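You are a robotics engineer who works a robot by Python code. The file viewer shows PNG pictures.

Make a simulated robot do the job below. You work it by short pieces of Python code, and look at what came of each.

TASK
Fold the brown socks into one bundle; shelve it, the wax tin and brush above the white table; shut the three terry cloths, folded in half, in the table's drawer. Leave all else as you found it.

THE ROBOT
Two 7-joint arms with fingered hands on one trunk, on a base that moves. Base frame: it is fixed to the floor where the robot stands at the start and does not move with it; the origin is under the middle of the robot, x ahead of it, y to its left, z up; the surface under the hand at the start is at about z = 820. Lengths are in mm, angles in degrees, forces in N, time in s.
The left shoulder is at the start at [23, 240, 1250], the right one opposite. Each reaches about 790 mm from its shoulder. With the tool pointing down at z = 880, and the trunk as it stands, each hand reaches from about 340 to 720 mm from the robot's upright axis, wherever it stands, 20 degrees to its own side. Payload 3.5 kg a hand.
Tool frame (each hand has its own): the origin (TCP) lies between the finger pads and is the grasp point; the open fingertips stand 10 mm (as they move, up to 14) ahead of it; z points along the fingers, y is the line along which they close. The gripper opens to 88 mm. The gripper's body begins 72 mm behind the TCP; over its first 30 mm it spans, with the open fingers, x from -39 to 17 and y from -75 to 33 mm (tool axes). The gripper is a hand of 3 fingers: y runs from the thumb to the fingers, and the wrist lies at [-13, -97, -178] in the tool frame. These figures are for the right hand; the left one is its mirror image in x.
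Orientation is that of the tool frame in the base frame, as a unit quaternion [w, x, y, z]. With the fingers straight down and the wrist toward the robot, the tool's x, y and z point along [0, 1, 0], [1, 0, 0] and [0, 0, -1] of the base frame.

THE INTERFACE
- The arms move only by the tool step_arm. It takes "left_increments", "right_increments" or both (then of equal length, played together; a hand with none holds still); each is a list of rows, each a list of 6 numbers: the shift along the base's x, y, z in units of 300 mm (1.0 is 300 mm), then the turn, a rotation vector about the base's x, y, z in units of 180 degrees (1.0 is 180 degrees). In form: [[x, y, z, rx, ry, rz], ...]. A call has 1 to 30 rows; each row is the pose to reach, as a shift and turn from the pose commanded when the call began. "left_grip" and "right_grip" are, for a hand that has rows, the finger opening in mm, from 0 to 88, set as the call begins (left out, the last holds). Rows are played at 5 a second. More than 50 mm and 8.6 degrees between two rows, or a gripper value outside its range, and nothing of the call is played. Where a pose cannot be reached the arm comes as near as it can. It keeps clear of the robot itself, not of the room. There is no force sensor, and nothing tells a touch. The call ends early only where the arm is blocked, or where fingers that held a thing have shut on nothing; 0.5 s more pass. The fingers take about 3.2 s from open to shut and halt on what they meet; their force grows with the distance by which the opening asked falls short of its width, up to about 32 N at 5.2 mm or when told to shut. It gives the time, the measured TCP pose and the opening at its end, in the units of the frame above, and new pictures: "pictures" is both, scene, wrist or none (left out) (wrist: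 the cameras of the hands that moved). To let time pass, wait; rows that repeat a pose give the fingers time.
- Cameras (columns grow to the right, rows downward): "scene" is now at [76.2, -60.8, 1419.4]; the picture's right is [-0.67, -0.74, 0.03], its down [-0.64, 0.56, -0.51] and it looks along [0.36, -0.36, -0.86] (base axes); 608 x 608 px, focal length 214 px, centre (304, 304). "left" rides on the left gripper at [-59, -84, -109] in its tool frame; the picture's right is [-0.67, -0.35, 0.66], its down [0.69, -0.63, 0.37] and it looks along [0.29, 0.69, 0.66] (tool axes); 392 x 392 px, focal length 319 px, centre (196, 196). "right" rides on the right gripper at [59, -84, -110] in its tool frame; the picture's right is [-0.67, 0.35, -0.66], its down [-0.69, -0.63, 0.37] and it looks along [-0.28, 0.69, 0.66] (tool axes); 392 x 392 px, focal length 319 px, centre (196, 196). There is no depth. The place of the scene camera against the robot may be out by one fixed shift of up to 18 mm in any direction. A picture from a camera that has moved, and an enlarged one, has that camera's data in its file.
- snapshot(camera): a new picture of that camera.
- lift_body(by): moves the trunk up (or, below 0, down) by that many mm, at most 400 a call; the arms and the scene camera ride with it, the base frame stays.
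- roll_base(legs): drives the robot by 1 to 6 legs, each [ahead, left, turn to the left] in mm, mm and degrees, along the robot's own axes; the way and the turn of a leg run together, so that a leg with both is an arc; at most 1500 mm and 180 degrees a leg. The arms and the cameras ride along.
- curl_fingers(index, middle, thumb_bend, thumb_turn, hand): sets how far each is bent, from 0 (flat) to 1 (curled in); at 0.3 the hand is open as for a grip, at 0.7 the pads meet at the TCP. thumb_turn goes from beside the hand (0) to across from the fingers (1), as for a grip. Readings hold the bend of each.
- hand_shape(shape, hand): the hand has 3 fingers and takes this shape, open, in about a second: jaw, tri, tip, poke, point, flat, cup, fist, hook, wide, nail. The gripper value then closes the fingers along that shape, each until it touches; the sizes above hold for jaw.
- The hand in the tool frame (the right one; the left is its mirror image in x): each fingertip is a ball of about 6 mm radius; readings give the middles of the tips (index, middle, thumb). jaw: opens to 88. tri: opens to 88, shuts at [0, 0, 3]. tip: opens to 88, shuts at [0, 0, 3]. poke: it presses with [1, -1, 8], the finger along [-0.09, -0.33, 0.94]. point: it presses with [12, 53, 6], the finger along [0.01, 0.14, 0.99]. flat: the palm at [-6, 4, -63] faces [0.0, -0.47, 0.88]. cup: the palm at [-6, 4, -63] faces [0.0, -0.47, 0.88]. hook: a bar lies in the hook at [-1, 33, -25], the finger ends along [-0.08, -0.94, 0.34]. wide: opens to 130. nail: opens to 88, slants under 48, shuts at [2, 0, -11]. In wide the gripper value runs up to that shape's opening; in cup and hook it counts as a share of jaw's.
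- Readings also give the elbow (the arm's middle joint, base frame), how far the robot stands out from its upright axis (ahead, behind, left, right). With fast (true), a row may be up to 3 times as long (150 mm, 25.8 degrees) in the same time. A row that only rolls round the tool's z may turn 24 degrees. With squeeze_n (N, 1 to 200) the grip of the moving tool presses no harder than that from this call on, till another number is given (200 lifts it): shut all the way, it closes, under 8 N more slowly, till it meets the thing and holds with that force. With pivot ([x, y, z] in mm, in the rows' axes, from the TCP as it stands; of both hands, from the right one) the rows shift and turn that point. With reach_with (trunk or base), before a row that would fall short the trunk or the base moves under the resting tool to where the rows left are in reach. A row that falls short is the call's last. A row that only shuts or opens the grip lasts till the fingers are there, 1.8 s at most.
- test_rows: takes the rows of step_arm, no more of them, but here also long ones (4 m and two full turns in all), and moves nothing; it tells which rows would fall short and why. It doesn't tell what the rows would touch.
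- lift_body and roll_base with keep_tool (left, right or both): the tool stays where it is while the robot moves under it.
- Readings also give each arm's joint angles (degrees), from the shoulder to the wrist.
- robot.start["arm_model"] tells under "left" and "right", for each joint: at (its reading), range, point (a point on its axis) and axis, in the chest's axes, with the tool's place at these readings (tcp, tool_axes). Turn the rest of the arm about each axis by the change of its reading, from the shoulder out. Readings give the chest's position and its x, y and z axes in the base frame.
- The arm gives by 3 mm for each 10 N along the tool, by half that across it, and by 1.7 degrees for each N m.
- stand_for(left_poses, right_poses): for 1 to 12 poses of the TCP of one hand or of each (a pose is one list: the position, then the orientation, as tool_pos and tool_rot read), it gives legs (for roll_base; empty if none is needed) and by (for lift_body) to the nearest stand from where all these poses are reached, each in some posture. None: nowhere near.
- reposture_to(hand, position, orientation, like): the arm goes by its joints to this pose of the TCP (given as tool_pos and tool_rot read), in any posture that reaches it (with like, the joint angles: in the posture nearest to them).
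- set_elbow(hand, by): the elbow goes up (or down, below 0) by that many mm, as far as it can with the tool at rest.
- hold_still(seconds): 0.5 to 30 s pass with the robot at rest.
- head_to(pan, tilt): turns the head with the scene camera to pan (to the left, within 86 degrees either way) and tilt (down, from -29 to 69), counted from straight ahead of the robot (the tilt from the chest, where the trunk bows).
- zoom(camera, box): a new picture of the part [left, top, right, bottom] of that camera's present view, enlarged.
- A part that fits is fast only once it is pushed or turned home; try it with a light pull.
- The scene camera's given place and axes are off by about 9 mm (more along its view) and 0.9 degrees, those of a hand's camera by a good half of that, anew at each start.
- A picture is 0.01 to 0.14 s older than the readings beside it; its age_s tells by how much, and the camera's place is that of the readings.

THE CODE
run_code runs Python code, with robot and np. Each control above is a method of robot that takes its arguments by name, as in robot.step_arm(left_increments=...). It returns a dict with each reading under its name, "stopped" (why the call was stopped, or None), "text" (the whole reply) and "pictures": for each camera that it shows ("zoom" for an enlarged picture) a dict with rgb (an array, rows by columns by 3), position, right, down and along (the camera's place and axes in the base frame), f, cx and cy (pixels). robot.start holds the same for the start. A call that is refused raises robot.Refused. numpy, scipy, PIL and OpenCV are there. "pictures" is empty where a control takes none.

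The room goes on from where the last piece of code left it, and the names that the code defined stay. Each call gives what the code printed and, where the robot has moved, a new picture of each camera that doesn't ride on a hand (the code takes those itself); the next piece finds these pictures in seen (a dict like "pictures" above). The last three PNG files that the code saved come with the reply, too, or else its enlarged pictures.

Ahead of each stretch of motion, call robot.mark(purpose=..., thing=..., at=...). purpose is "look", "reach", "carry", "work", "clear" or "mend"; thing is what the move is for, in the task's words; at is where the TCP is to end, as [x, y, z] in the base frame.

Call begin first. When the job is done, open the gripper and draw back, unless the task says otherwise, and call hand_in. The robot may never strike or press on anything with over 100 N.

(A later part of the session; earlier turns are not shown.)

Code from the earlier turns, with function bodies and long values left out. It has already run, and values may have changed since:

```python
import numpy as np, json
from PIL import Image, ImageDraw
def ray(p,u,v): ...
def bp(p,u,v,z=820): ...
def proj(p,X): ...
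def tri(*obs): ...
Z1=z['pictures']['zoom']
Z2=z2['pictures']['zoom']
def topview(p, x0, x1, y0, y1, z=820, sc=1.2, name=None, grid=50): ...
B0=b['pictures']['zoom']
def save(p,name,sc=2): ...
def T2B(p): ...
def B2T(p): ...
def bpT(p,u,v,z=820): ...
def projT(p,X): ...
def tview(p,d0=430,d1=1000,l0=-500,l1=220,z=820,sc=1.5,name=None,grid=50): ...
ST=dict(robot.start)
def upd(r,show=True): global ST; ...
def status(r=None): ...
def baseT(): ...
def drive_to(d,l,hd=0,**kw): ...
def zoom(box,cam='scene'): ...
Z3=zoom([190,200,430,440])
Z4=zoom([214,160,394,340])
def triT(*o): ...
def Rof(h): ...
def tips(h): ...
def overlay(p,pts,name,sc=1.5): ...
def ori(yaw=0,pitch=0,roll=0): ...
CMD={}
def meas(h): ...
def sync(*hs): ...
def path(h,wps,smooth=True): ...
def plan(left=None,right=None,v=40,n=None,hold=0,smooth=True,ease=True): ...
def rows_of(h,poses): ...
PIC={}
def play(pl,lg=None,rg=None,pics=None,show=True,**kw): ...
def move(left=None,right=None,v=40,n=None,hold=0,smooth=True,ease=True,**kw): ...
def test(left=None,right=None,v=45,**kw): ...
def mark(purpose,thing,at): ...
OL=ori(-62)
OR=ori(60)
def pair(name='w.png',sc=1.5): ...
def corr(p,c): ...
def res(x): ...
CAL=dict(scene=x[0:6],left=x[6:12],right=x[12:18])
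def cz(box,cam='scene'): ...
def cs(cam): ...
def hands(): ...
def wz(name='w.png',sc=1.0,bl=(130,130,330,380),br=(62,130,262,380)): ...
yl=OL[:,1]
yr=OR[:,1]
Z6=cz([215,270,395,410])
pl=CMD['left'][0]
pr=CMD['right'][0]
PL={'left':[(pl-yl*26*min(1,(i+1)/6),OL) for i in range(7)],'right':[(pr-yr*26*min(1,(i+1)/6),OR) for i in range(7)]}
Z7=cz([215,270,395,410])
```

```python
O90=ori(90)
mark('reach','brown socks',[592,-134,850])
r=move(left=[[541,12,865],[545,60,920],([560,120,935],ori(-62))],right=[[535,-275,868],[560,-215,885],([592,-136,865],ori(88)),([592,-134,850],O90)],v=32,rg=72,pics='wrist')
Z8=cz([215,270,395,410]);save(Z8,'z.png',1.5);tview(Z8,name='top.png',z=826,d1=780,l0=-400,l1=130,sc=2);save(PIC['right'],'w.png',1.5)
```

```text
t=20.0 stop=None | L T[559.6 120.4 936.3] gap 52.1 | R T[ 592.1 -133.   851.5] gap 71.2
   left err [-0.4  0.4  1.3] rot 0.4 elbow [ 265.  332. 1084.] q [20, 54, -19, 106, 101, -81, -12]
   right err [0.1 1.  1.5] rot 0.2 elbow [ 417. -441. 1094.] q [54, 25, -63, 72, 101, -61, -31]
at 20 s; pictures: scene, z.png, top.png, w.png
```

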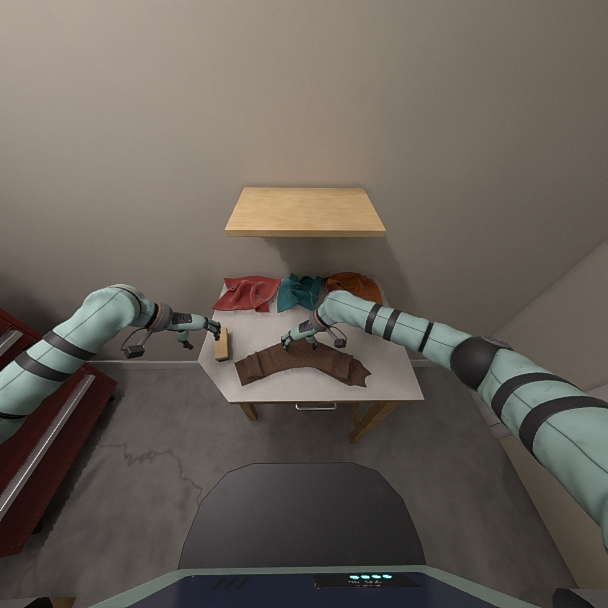

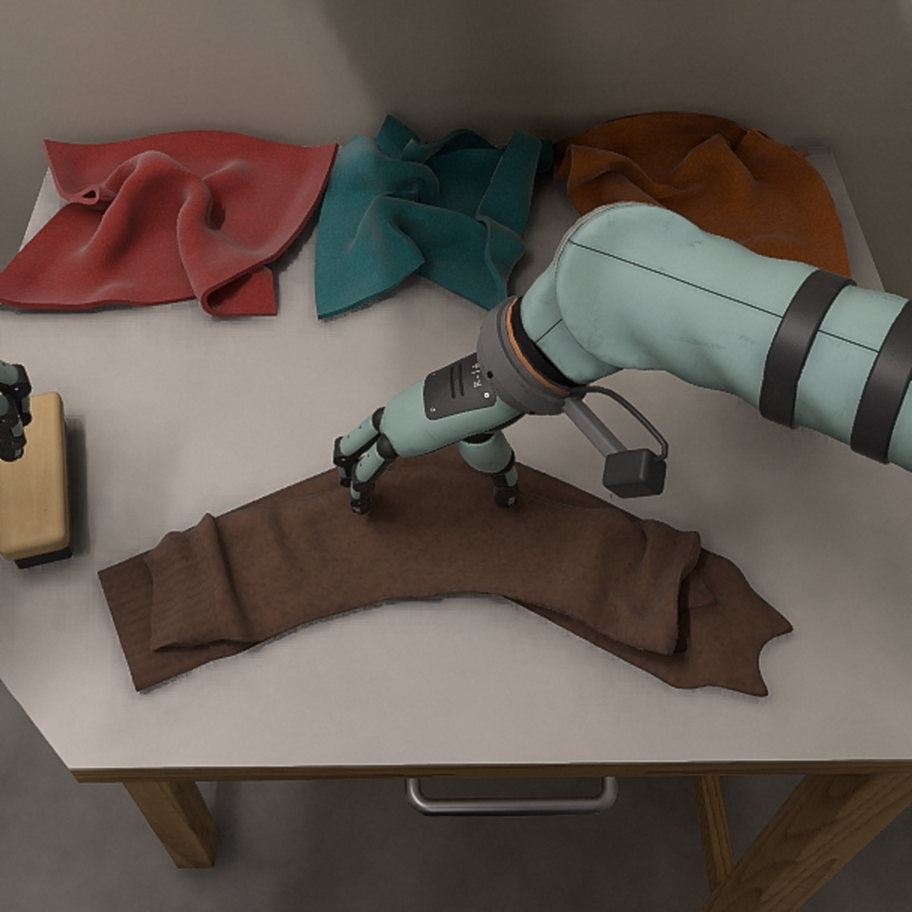

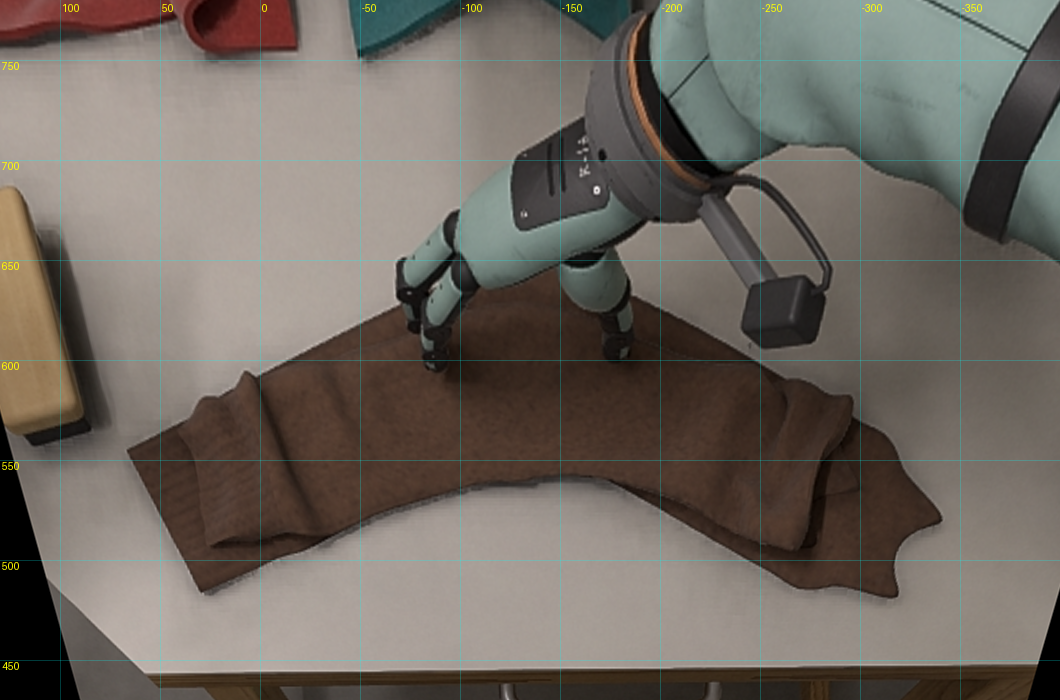

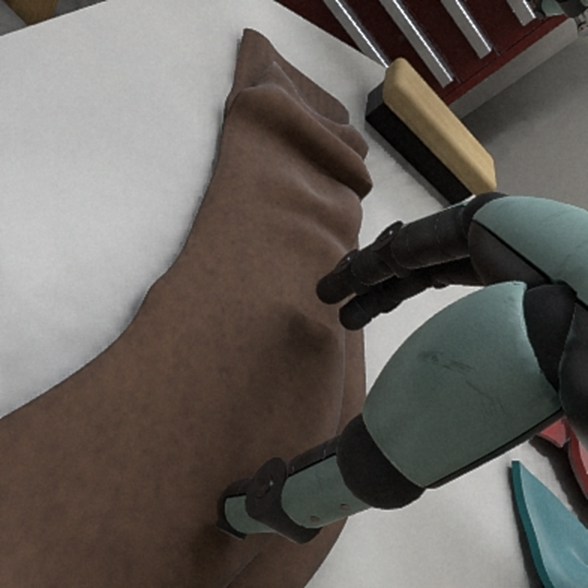

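```python
mark('reach','brown socks',[585,-134,828])
r=move(right=[[585,-134,840],[585,-134,828]],v=9)
r=move(right=[[585,-134,828]],n=2,hold=1,rg=0)
hands()
if ST['right_finger_gap']>15:
    r=move(right=[[585,-134,828]],n=1,hold=4);hands()
save(cs('right'),'w.png',1.5);save(cz([215,270,395,410]),'z.png',1.3)
```

```text
t=21.3 stop=None | L T[559.1 120.3 936.5] gap 52.1 | R T[ 585.  -133.1  832.5] gap 70.6
   right err [-0.   0.9  4.5] rot 0.3 elbow [ 409. -438. 1083.] q [52, 24, -63, 71, 100, -59, -33]
t=25.5 stop=None | L T[559.5 120.3 936.1] gap 52.1 | R T[ 584.8 -132.6  833.3] gap 0.0
   right err [-0.2  1.4  5.3] rot 0.3 elbow [ 410. -438. 1084.] q [53, 24, -64, 71, 100, -60, -33]
left bend [0.46, 0.46, 0.46, 1.0] tips [[-4.3, 32.4, 3.8], [9.1, 31.9, 2.7], [-0.5, -33.2, 2.5]] tipz [932.4 933.5 933.5]
right bend [0.7, 0.71, 0.66, 1.0] tips [[5.2, 1.2, 3.6], [-10.0, 3.0, 4.0], [-1.6, -12.8, 3.3]] tipz [829.7 829.3 830. ]
at 26 s; pictures: scene, w.png, z.png
```

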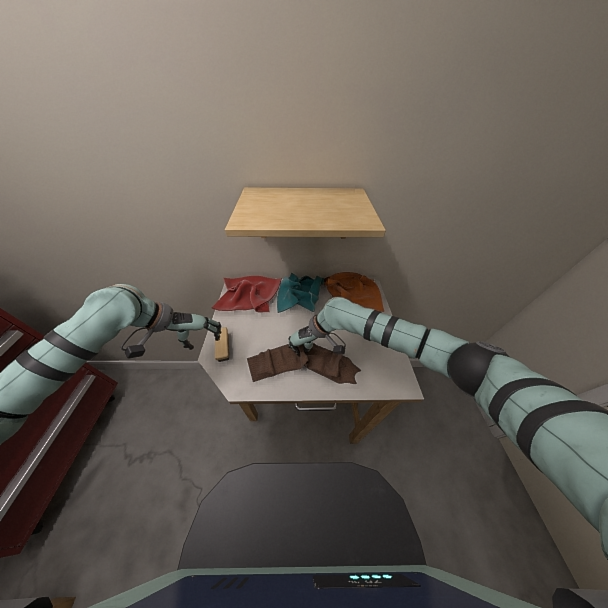

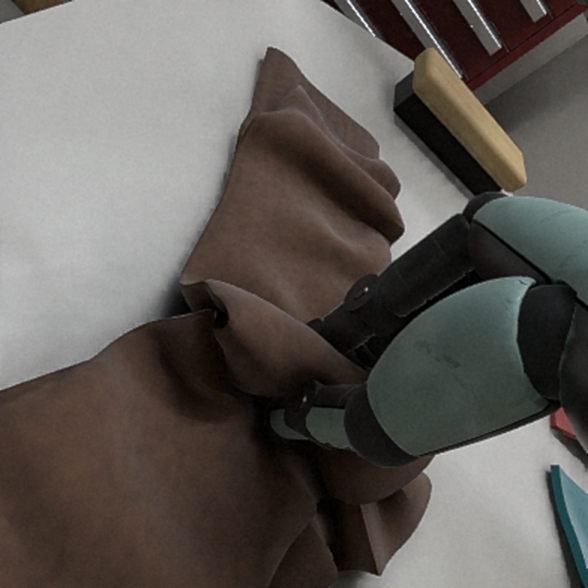

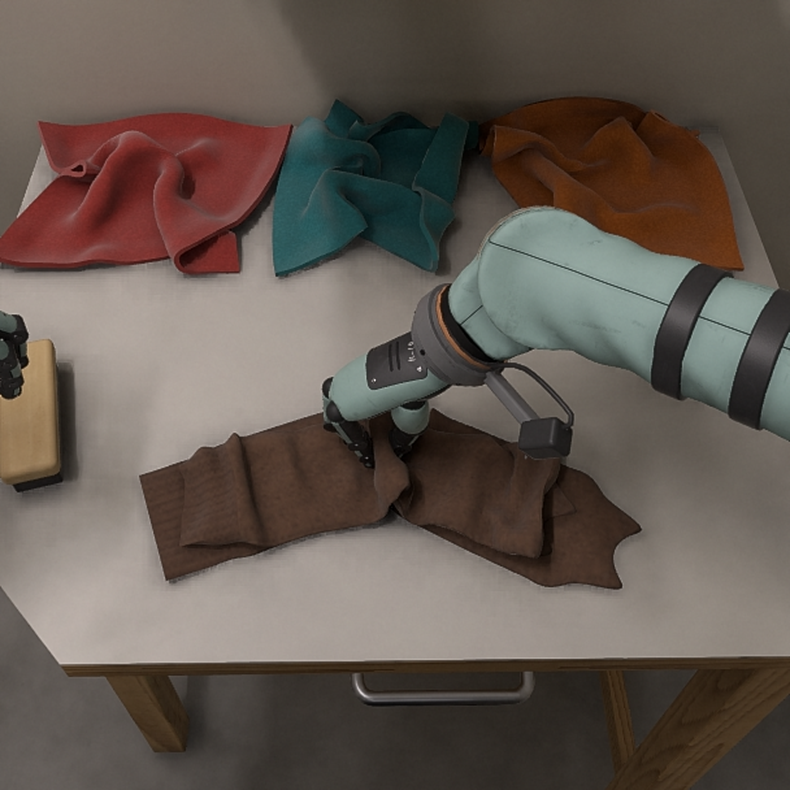

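```python
mark('work','brown socks',[590,-134,1025])
r=move(right=[[585,-134,860],[587,-134,940],([590,-134,1025],ori(90,10))],v=25)
hands();save(cs('right'),'w.png',1.5);Z9=cz([215,250,395,410]);save(Z9,'z.png',1.5);save(cs('left'),'wl.png',1.5)
```

```text
t=28.2 stop=None | L T[560.1 120.2 935.9] gap 52.1 | R T[ 590.4 -133.5 1026.3] gap 0.0
   right err [0.4 0.5 1.3] rot 0.3 elbow [ 432. -493. 1159.] q [62, 38, -54, 92, 114, -67, -18]
left bend [0.46, 0.46, 0.46, 1.0] tips [[-4.3, 32.4, 3.8], [9.1, 31.9, 2.7], [-0.5, -33.2, 2.5]] tipz [932.2 933.3 933.3]
right bend [0.7, 0.7, 0.67, 1.0] tips [[5.0, 1.7, 3.5], [-9.9, 4.1, 4.4], [-1.6, -12.8, 3.3]] tipz [1023.1 1022.7 1020.8]
at 29 s; pictures: scene, w.png, z.png, wl.png
```

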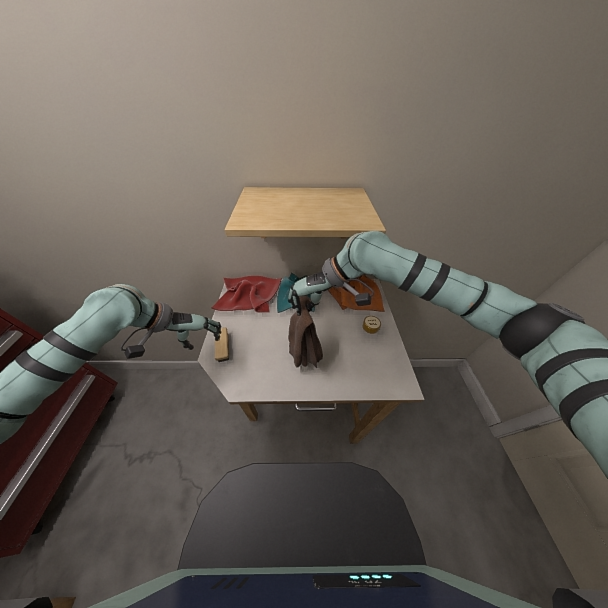

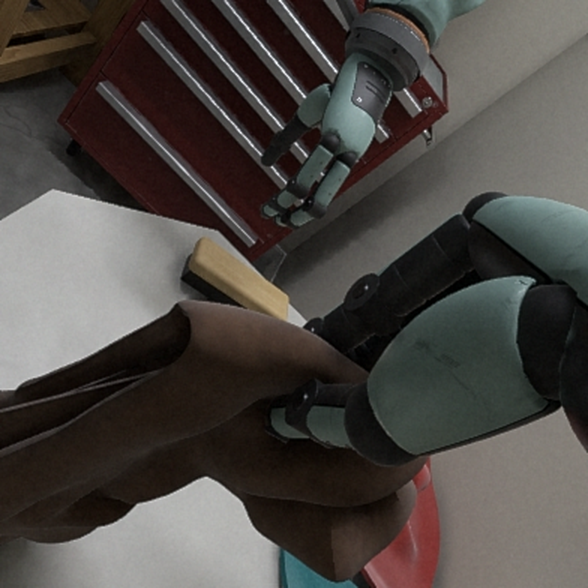

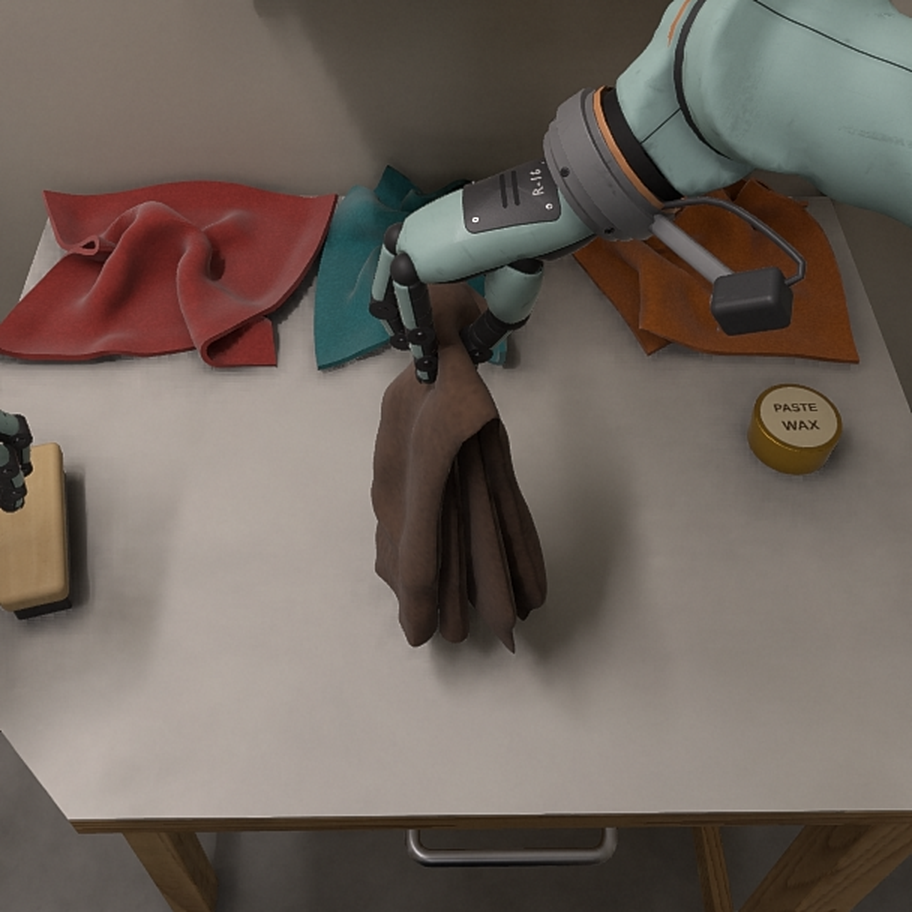

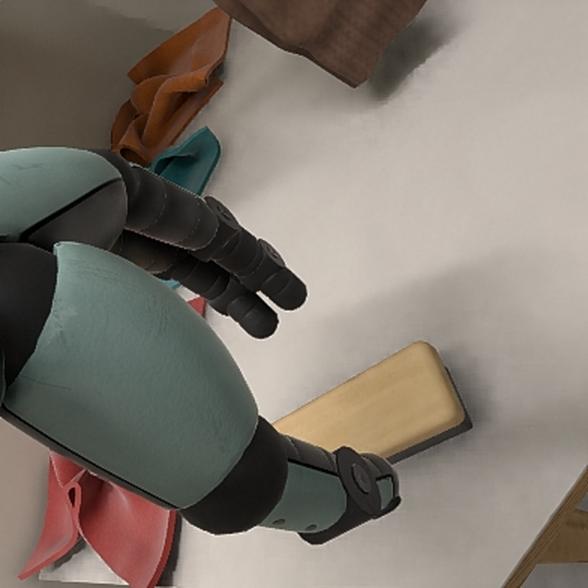

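```python
mark('work','brown socks',[600,-268,842])
r=move(right=[[597,-70,1035],([600,-25,1025],ori(90,10)),[600,-55,995],[600,-110,955],[600,-175,905],[600,-230,865],([600,-268,842],ori(90,30))],v=24)
hands();save(cs('right'),'w.png',1.5);Z9=cz([215,270,395,410]);save(Z9,'z.png',1.5);save(cs('left'),'wl.png',1.5)
```

```text
t=33.6 stop=None | L T[560.1 119.8 936. ] gap 52.1 | R T[ 600.  -267.9  843.4] gap 0.0
   right err [-0.   0.1  1.4] rot 0.2 elbow [ 345. -500. 1044.] q [35, 31, -34, 58, 139, -82, -74]
left bend [0.46, 0.46, 0.46, 1.0] tips [[-4.3, 32.4, 3.8], [9.1, 31.9, 2.7], [-0.5, -33.2, 2.5]] tipz [932.3 933.4 933.4]
right bend [0.7, 0.7, 0.67, 1.0] tips [[5.4, 2.4, 3.5], [-9.9, 4.1, 4.4], [-1.6, -12.8, 3.3]] tipz [841.6 841.6 834.2]
at 34 s; pictures: scene, w.png, z.png, wl.png
```

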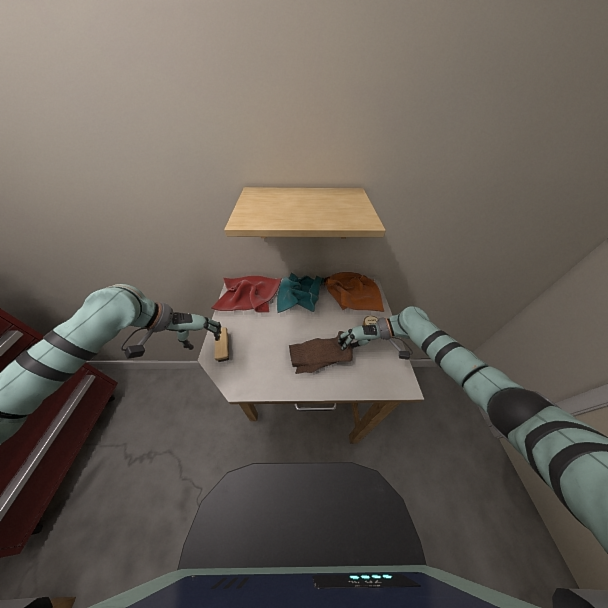

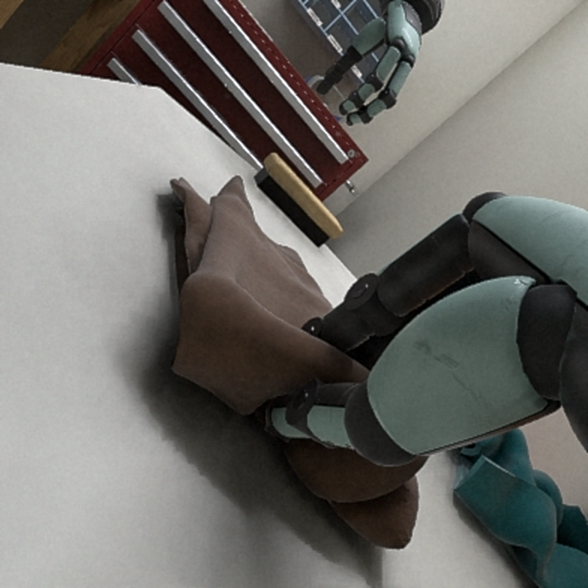

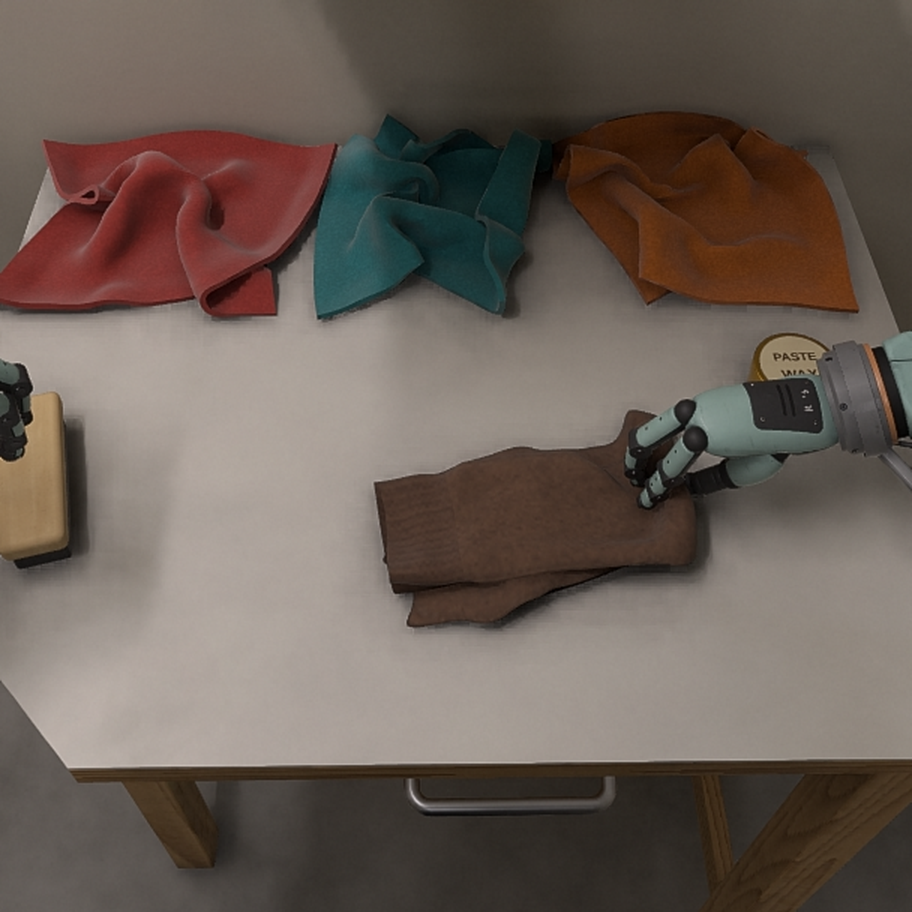

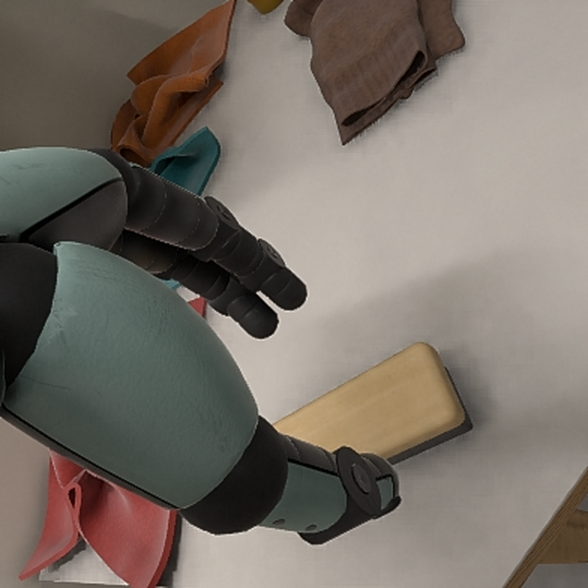

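```python
mark('clear','brown socks',[600,-275,880])
r=move(right=[([600,-274,852],ori(90,22)),([600,-280,866],ori(90,12)),([598,-275,890],ori(92,4))],n=7,rg=80,ease=False)
mark('reach','brown socks',[585,-200,872])
r=move(right=[[592,-240,895],([585,-200,875],ori(98,0))],v=22)
hands();save(cs('right'),'w.png',1.5);Z9=cz([235,280,395,410]);save(Z9,'z.png',1.5);tview(Z9,name='top.png',z=830,d1=780,l0=-400,l1=30,sc=2);
```

```text
t=35.4 stop=None | L T[560.1 120.1 935.9] gap 52.1 | R T[ 597.7 -275.1  891.6] gap 78.5
   right err [-0.3 -0.1  1.6] rot 0.2 elbow [ 375. -541. 1106.] q [46, 44, -50, 82, 118, -73, -44]
t=36.8 stop=None | L T[560.1 120.3 935.9] gap 52.1 | R T[ 585.1 -199.   876.3] gap 78.5
   right err [0.1 1.  1.3] rot 0.3 elbow [ 401. -490. 1098.] q [51, 34, -56, 79, 110, -73, -39]
left bend [0.46, 0.46, 0.46, 1.0] tips [[-4.3, 32.4, 3.8], [9.1, 31.9, 2.7], [-0.5, -33.2, 2.5]] tipz [932.2 933.3 933.3]
right bend [0.34, 0.33, 0.34, 0.98] tips [[4.8, 45.6, 3.0], [-9.2, 45.8, 2.9], [0.4, -46.5, 1.7]] tipz [873.4 873.5 874.5]
at 37 s; pictures: scene, w.png, z.png, top.png
```

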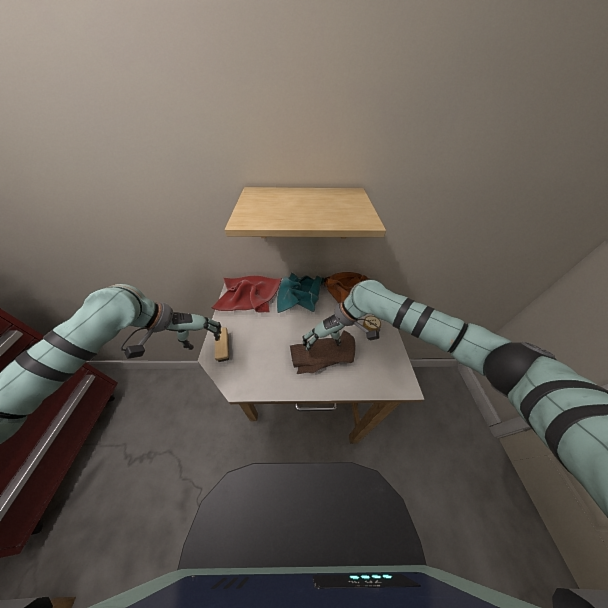

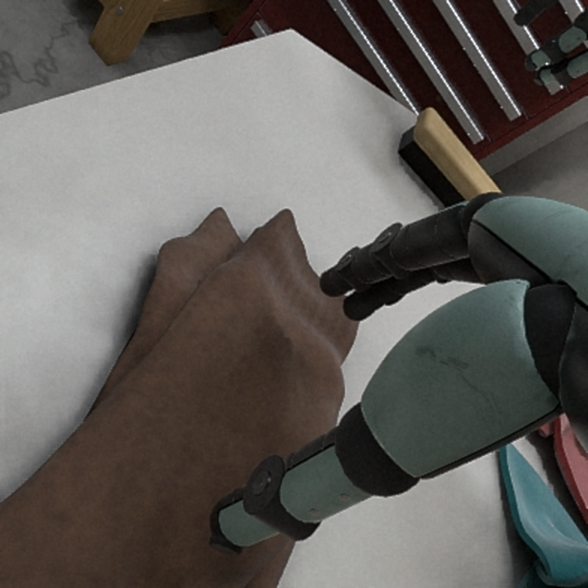

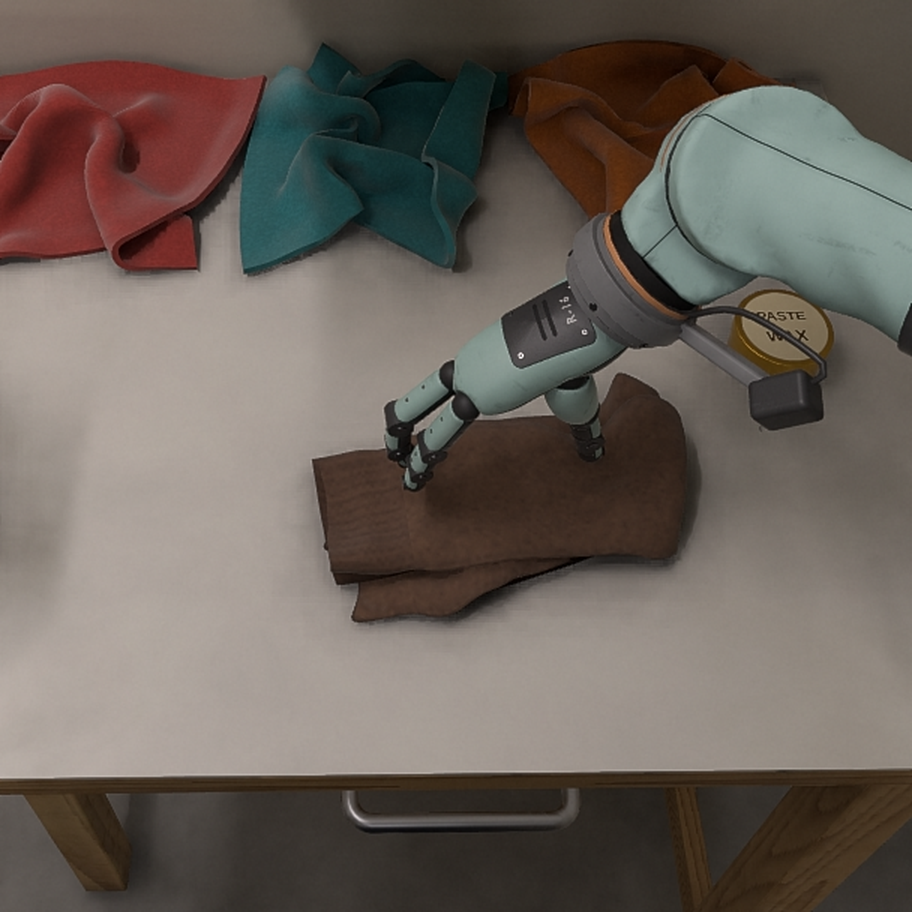

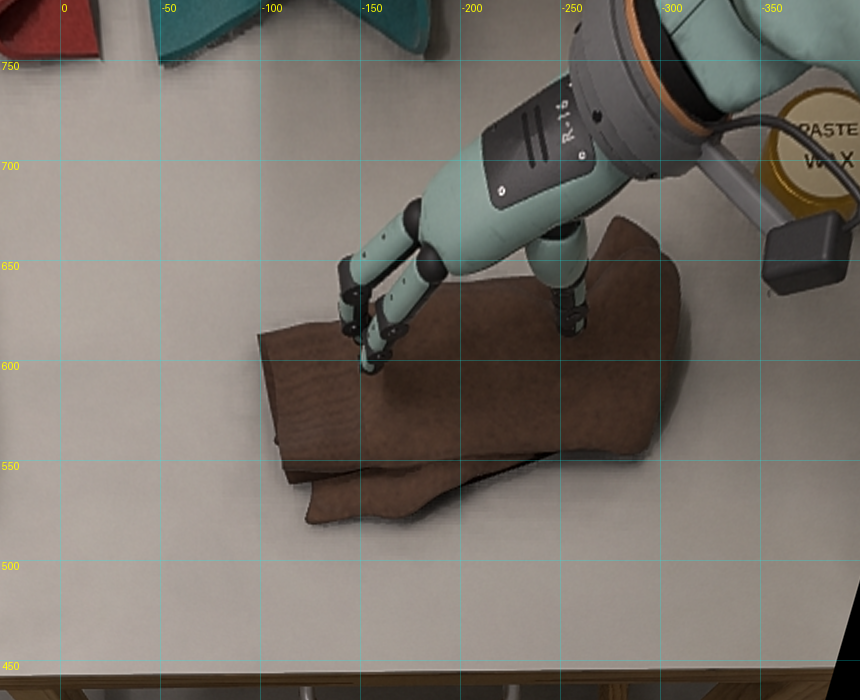

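```python
mark('work','brown socks',[587,-203,830])
r=move(right=[[587,-203,850],[587,-203,830]],v=12)
r=move(right=[[587,-203,830]],n=1,hold=1,rg=0)
hands()
save(cs('right'),'w.png',1.5);save(cz([235,280,395,410]),'z.png',1.3)
```

```text
t=38.3 stop=None | L T[559.2 120.3 936.2] gap 52.1 | R T[ 586.5 -202.1  835.5] gap 77.9
   right err [-0.5  0.9  5.5] rot 0.4 elbow [ 394. -476. 1079.] q [48, 30, -56, 72, 109, -71, -46]
t=43.0 stop=None | L T[559.5 120.3 936.1] gap 52.1 | R T[ 587.4 -201.8  836.1] gap 0.0
   right err [0.4 1.2 6.1] rot 0.4 elbow [ 394. -475. 1080.] q [48, 30, -56, 72, 108, -71, -46]
left bend [0.46, 0.46, 0.46, 1.0] tips [[-4.3, 32.4, 3.8], [9.1, 31.9, 2.7], [-0.5, -33.2, 2.5]] tipz [932.4 933.5 933.5]
right bend [0.71, 0.71, 0.6, 1.0] tips [[5.3, -0.3, 3.6], [-9.4, 0.1, 4.3], [-1.0, -20.9, 1.7]] tipz [832.5 831.9 834.4]
at 43 s; pictures: scene, w.png, z.png
```

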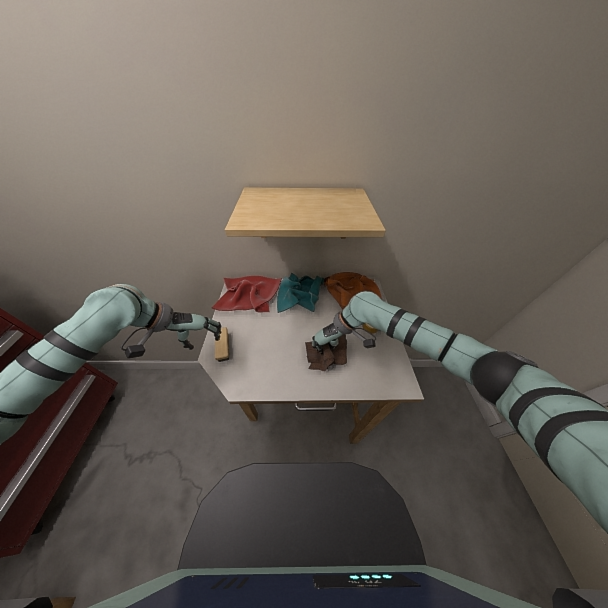

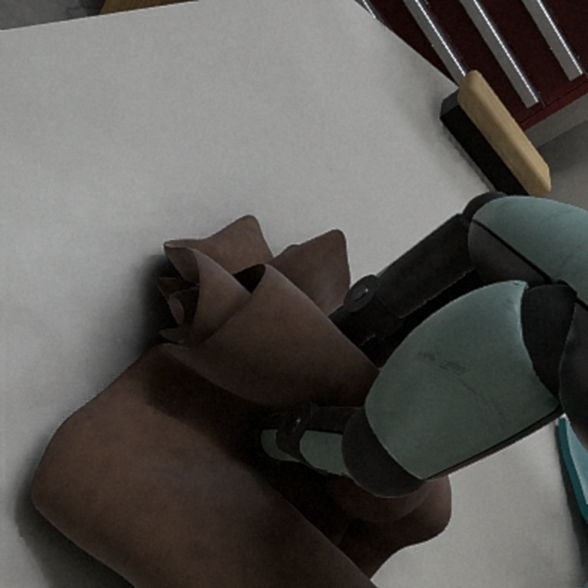

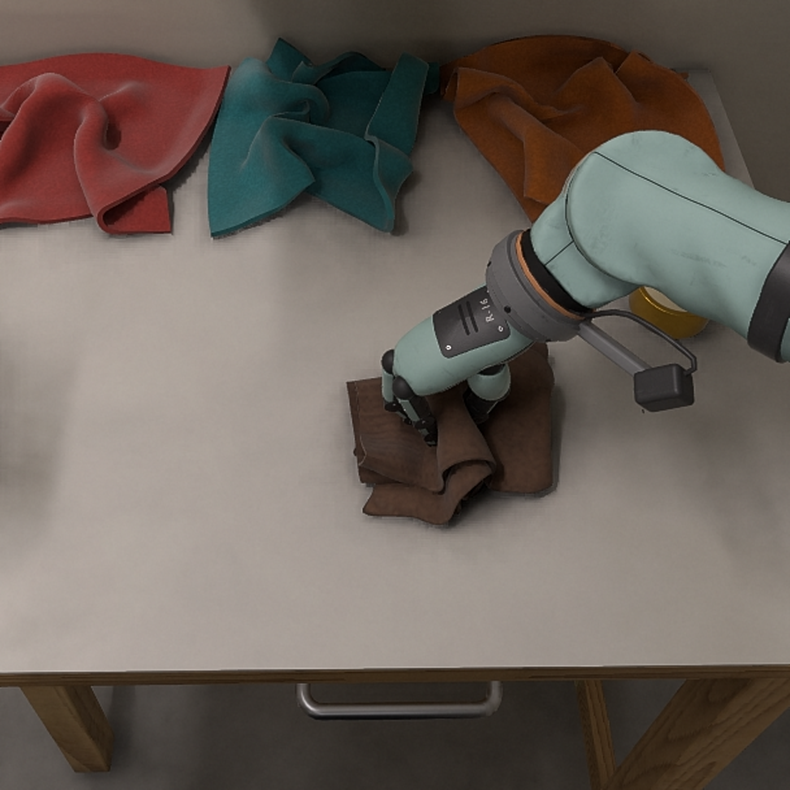

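```python
cZ2=corr(Z2,CAL['scene']);cZ4=corr(Z4,CAL['scene']);cZ3=corr(Z3,CAL['scene']);cZ1=corr(Z1,CAL['scene'])
for n,a_,b_ in [('BL',(39,118),(100,94)),('BR',(424,90),(501,97)),('FR',(525,191),(575,238)),('FL',(63,248),(33,236)),('FLlow',(73,272),(39,258))]:
    print(n,triT((cZ2,*a_),(cZ4,*b_)),[bpT(cZ4,*b_,zz).round() for zz in (1185,1195,1205)])
Zbr=cz([195,315,250,370]);Lb=cz([160,200,340,380],'left');Rb=cz([270,20,392,142],'right')
W=Image.new('RGB',(608+2*392+400,608));W.paste(Image.fromarray(Zbr['rgb']),(0,0));W.paste(Image.fromarray(Lb['rgb']).resize((588,588)),(608,0));W.paste(Image.fromarray(Rb['rgb']).resize((588,588)),(1196,0));W.save('b.png');print(Lb['rgb'].shape)
```

```text
BL (array([ 943.4,   37. , 1184.4]), 0.9) [array([ 939.,   36., 1185.]), array([ 910.,   28., 1195.]), array([ 881.,   21., 1205.])]
BR (array([ 938.9, -321. , 1184.4]), 0.4) [array([ 936., -321., 1185.]), array([ 908., -313., 1195.]), array([ 879., -306., 1205.])]
FR (array([ 693.3, -324. , 1183.1]), 0.7) [array([ 689., -323., 1185.]), array([ 671., -315., 1195.]), array([ 652., -308., 1205.])]
FL (array([ 695.3,   34.9, 1181.7]), 0.0) [array([ 689.,   32., 1185.]), array([ 671.,   25., 1195.]), array([ 652.,   18., 1205.])]
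FLlow (array([ 693.6,   34.7, 1167. ]), 0.4) [array([ 662.,   22., 1185.]), array([ 645.,   15., 1195.]), array([ 627.,    8., 1205.])]
(392, 392, 3)
at 43 s; pictures: b.png
```

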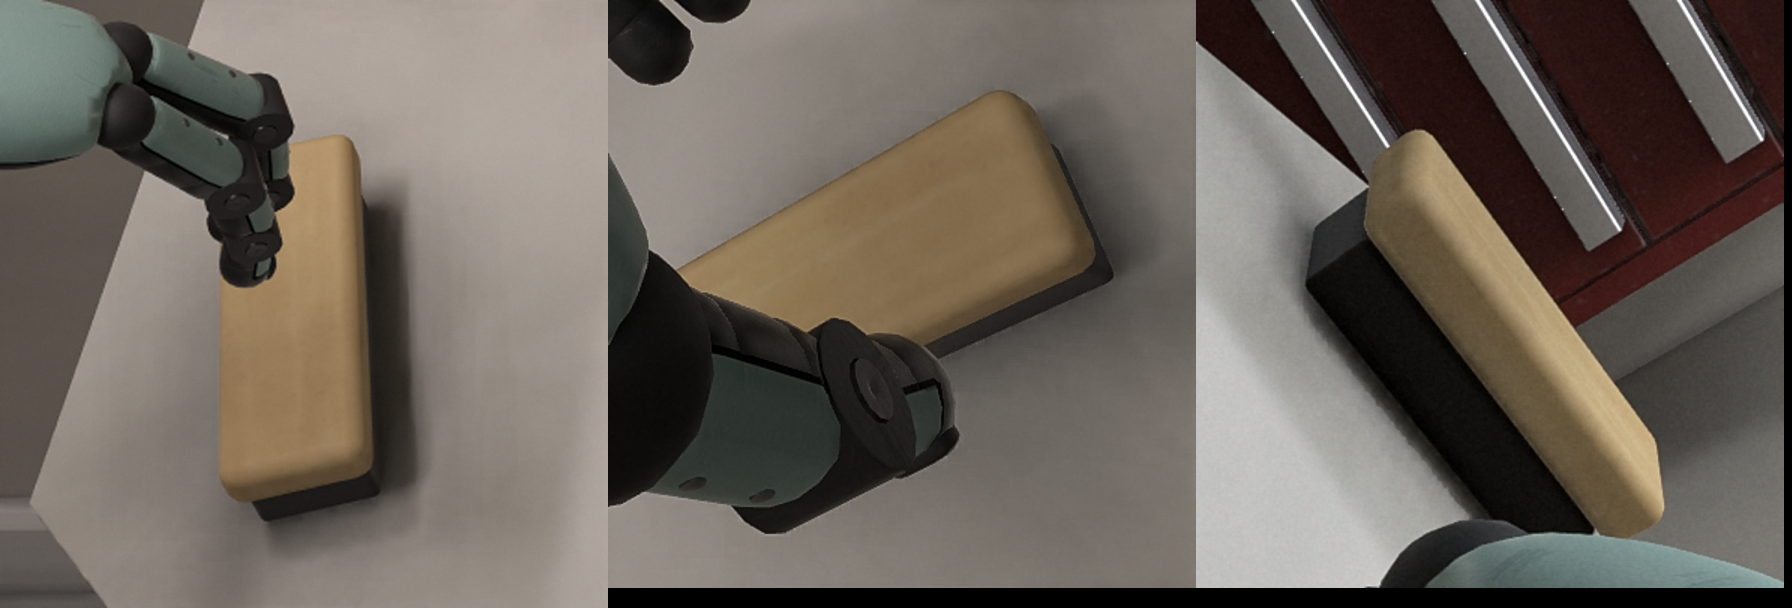

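```python
print('bristle near-left',triT((Zbr,266,521),(Lb,506/1.5,275/1.5)),bpT(Zbr,266,521,821.5))
print('bristle near-right',triT((Zbr,381,494),(Rb,111/1.5,285/1.5)),bpT(Zbr,381,494,821.5))
print('wood near-right top',triT((Zbr,357,460),(Lb,(1003-608)/1.5,103/1.5),(Rb,(1395-1196)/1.5,195/1.5)))
print('wood near-left top',triT((Zbr,232,480),(Lb,(1058-608)/1.5,250/1.5),(Rb,(1420-1196)/1.5,138/1.5)))
for zz in (855,862):
    print(zz,[bpT(cZ3,u/1.6,v/1.6,zz).round() for u,v in [(99,522),(149,516),(150,636),(99,642)]])
Zt=cz([352,305,392,345]); 
# tin from earlier pictures
cB0=corr(B0,CAL['scene'])
print('tin lid centre',triT((cB0,550,412),(Z7,793/1.5,365/1.5)))
for zz in (850,855,860): print(zz,bpT(Z7,793/1.5,365/1.5,zz),bpT(Z7,751/1.5,365/1.5,zz),bpT(Z7,836/1.5,365/1.5,zz))
print('tin foot front',bpT(Z7,785/1.5,423/1.5,821.5))
OS=ori(0,50)
r=test(right=[[585,-205,900],([560,-220,1050],ori(65,15)),([580,-170,1230],ori(25,38)),([680,-145,1290],ori(5,48)),([800,-140,1270],OS),[770,-140,1210]])
```

```text
bristle near-left (array([558.9, 115.2, 820.4]), 0.4) [558.77 114.7  821.5 ]
bristle near-right (array([570.4,  86.7, 817.6]), 1.2) [566.94  84.97 821.5 ]
wood near-right top (array([565.4,  84. , 845.7]), 1.4)
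wood near-left top (array([558.9, 115.8, 847.8]), 1.6)
855 [array([659., 145., 855.]), array([665., 106., 855.]), array([558.,  80., 855.]), array([553., 115., 855.])]
862 [array([654., 142., 862.]), array([660., 103., 862.]), array([554.,  77., 862.]), array([550., 112., 862.])]
tin lid centre (array([ 689.3, -372.9,  853.3]), 0.6)
850 [ 692.23 -373.77  850.  ] [ 692.16 -345.64  850.  ] [ 692.29 -402.59  850.  ]
855 [ 688.39 -371.74  855.  ] [ 688.32 -343.85  855.  ] [ 688.45 -400.31  855.  ]
860 [ 684.55 -369.7   860.  ] [ 684.49 -342.06  860.  ] [ 684.62 -398.02  860.  ]
tin foot front [ 665.22 -369.43  821.5 ]
every row is in reach
right fingertips at the last pose, as now bent (base frame): [[673.0, -402.0, 1210.0], [668.0, -416.0, 1209.0], [658.0, -403.0, 1195.0]]
at 43 s; pictures: scene, 079_zoom.png
```

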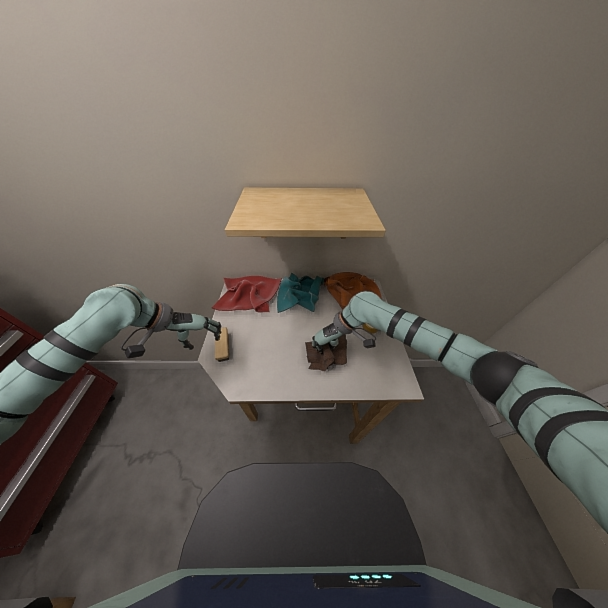

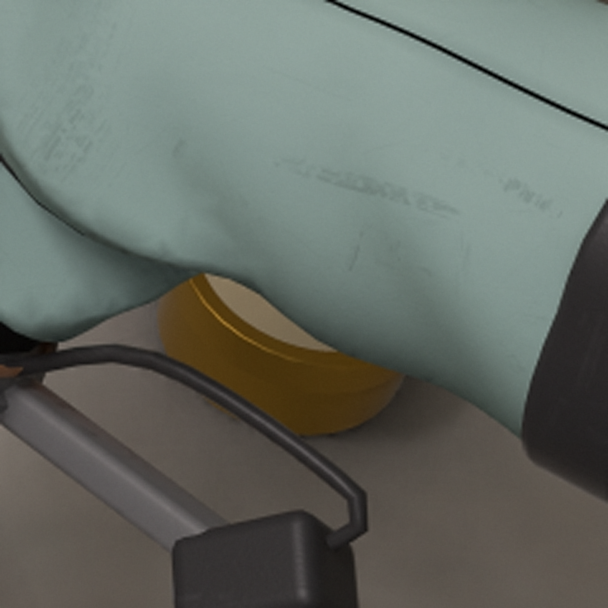

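```python
mark('carry','sock bundle',[700,-140,1295])
r=move(right=[[586,-204,880],([565,-215,1040],ori(70,12)),([570,-175,1220],ori(30,35)),([630,-150,1290],ori(10,45)),([700,-140,1300],OS)],v=38)
hands();Rs=cs('right');save(Rs,'w.png',1.5);Z9=cz([214,120,394,300]);save(Z9,'z.png',1.3)
overlay(Rs,[T2B(p) for p in [(694,36,1183),(694,-323,1183),(942,36,1183),(942,-322,1183),(694,-140,1183),(942,-140,1183),(694,-60,1183),(942,-60,1183),(820,36,1183)]],'w.png',1.5)
```

```text
t=48.1 stop=None | L T[560.2 120.3 935.9] gap 52.1 | R T[ 700.5 -139.3 1301.7] gap 0.0
   right err [0.5 0.7 1.7] rot 0.3 elbow [ 472. -421. 1243.] q [82, 29, -51, 106, 38, -112, 106]
left bend [0.46, 0.46, 0.46, 1.0] tips [[-4.3, 32.4, 3.8], [9.1, 31.9, 2.7], [-0.5, -33.2, 2.5]] tipz [932.2 933.3 933.3]
right bend [0.73, 0.69, 0.6, 1.0] tips [[4.9, -4.6, 0.6], [-9.6, 2.6, 5.6], [-13.8, -16.1, 0.3]] tipz [1297.8 1300.1 1289.2]
at 48 s; pictures: scene, z.png, w.png
```

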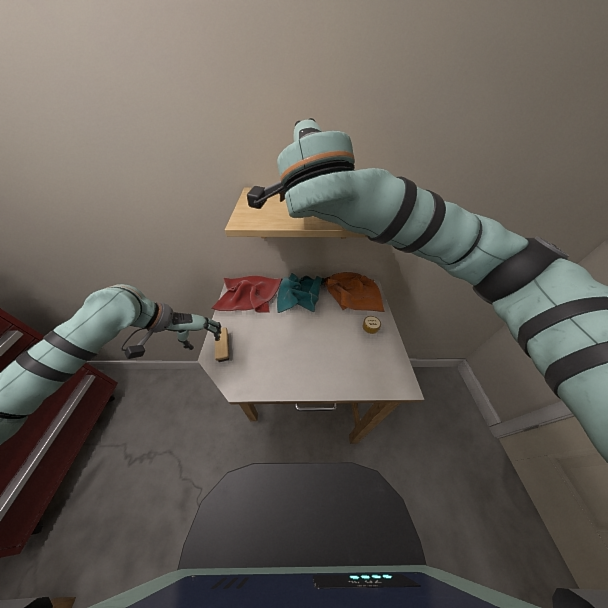

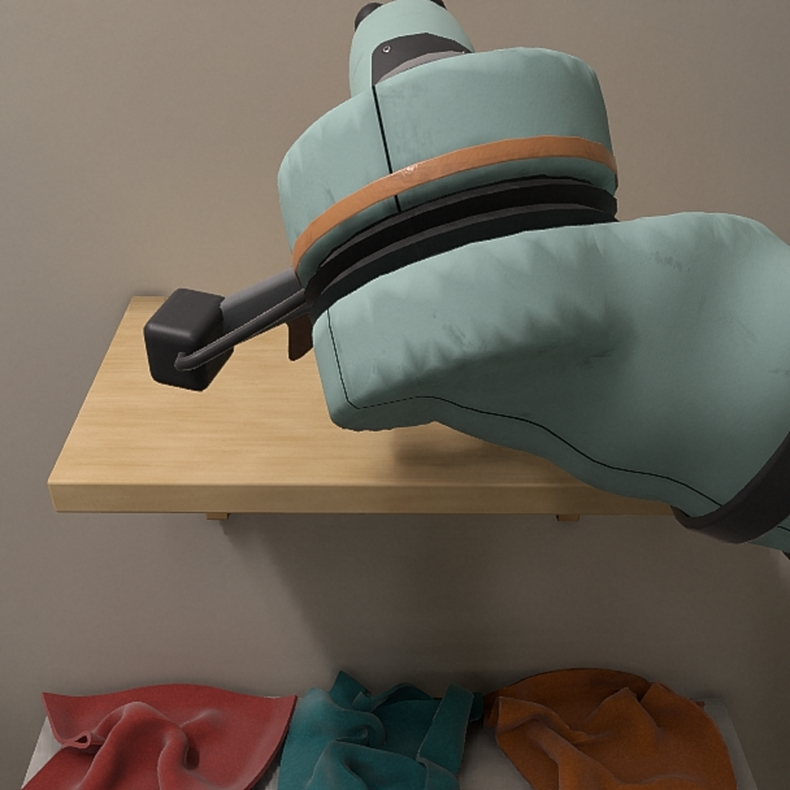

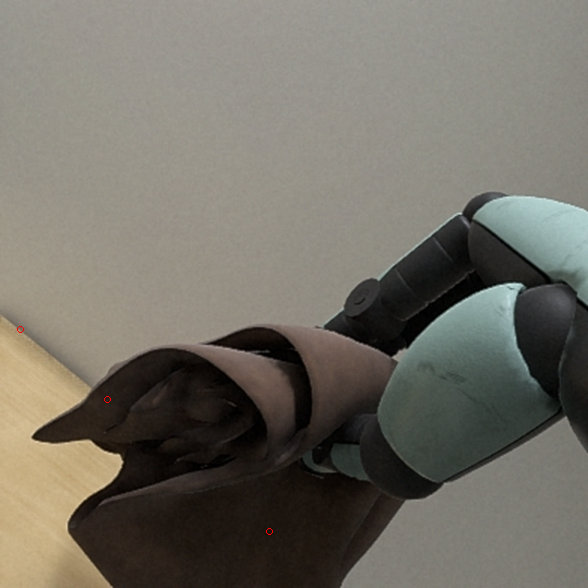

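```python
mark('carry','sock bundle',[785,-140,1210])
r=move(right=[[800,-140,1295],[858,-140,1272],[838,-140,1245],[808,-140,1222],[785,-140,1210]],v=22)
hands();Rs=cs('right');save(Rs,'w.png',1.5);Z9=cz([214,150,394,280]);save(Z9,'z.png',1.3)
```

```text
t=51.8 stop=None | L T[560.1 120.5 935.8] gap 52.1 | R T[ 785.6 -139.1 1211.5] gap 0.0
   right err [0.6 0.9 1.5] rot 0.3 elbow [ 469. -413. 1214.] q [78, 27, -60, 87, 20, -87, 105]
left bend [0.46, 0.46, 0.46, 1.0] tips [[-4.3, 32.4, 3.8], [9.1, 31.9, 2.7], [-0.5, -33.2, 2.5]] tipz [932.1 933.2 933.2]
right bend [0.73, 0.69, 0.6, 1.0] tips [[5.3, -4.7, 0.7], [-9.8, 3.8, 6.6], [-14.7, -16.4, -0.2]] tipz [1207.4 1210.2 1199.1]
at 52 s; pictures: scene, w.png, z.png
```

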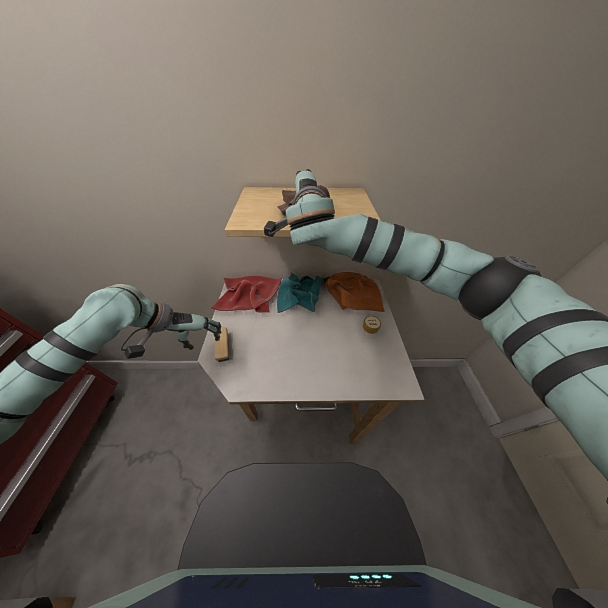

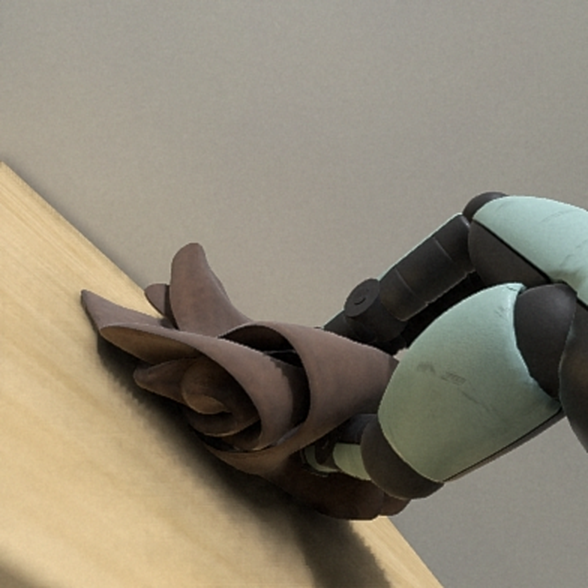

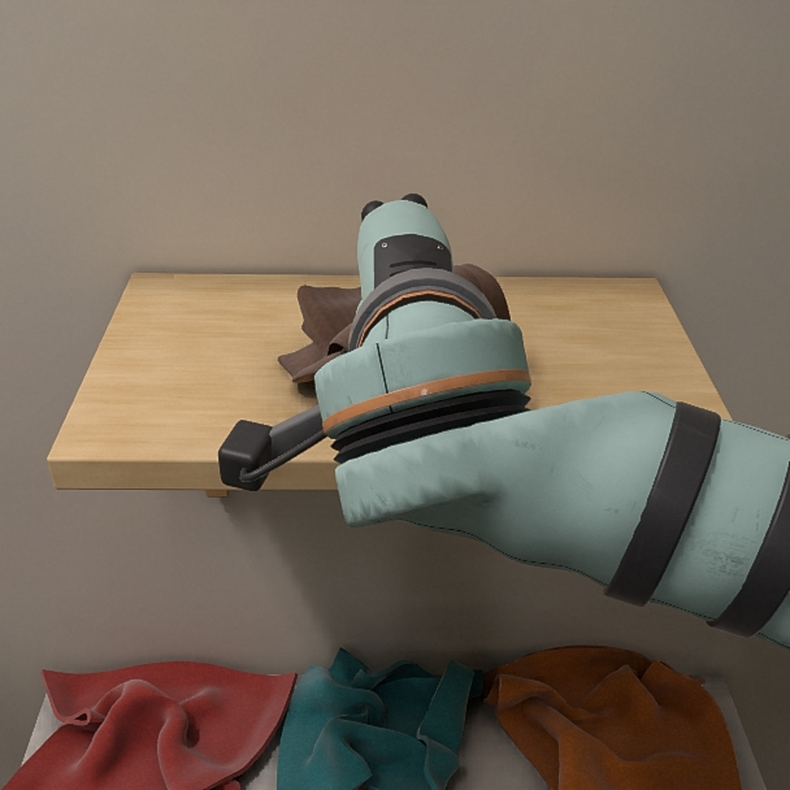

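```python
mark('clear','sock bundle',[640,-190,1250])
r=move(right=[[790,-140,1223]],n=5,rg=56,ease=False,show=False)
r=move(right=[[760,-140,1226],[715,-145,1236],([630,-200,1245],ori(10,42))],v=24)
hands();Rs=cs('right');save(Rs,'w.png',1.5);Z9=cz([244,160,364,260]);save(Z9,'z.png',1.3)
```

```text
t=55.8 stop=None | L T[559.9 119.8 936. ] gap 52.1 | R T[ 630.  -200.2 1246.9] gap 55.4
   right err [-0.  -0.2  1.9] rot 0.1 elbow [ 436. -514. 1211.] q [69, 45, -45, 130, 49, -109, 103]
left bend [0.46, 0.46, 0.46, 1.0] tips [[-4.3, 32.4, 3.8], [9.1, 31.9, 2.7], [-0.5, -33.2, 2.5]] tipz [932.3 933.4 933.4]
right bend [0.45, 0.44, 0.45, 0.99] tips [[5.2, 33.7, 3.7], [-9.1, 34.5, 3.2], [0.5, -35.3, 1.8]] tipz [1266.8 1267.7 1221.9]
at 56 s; pictures: scene, w.png, z.png
```

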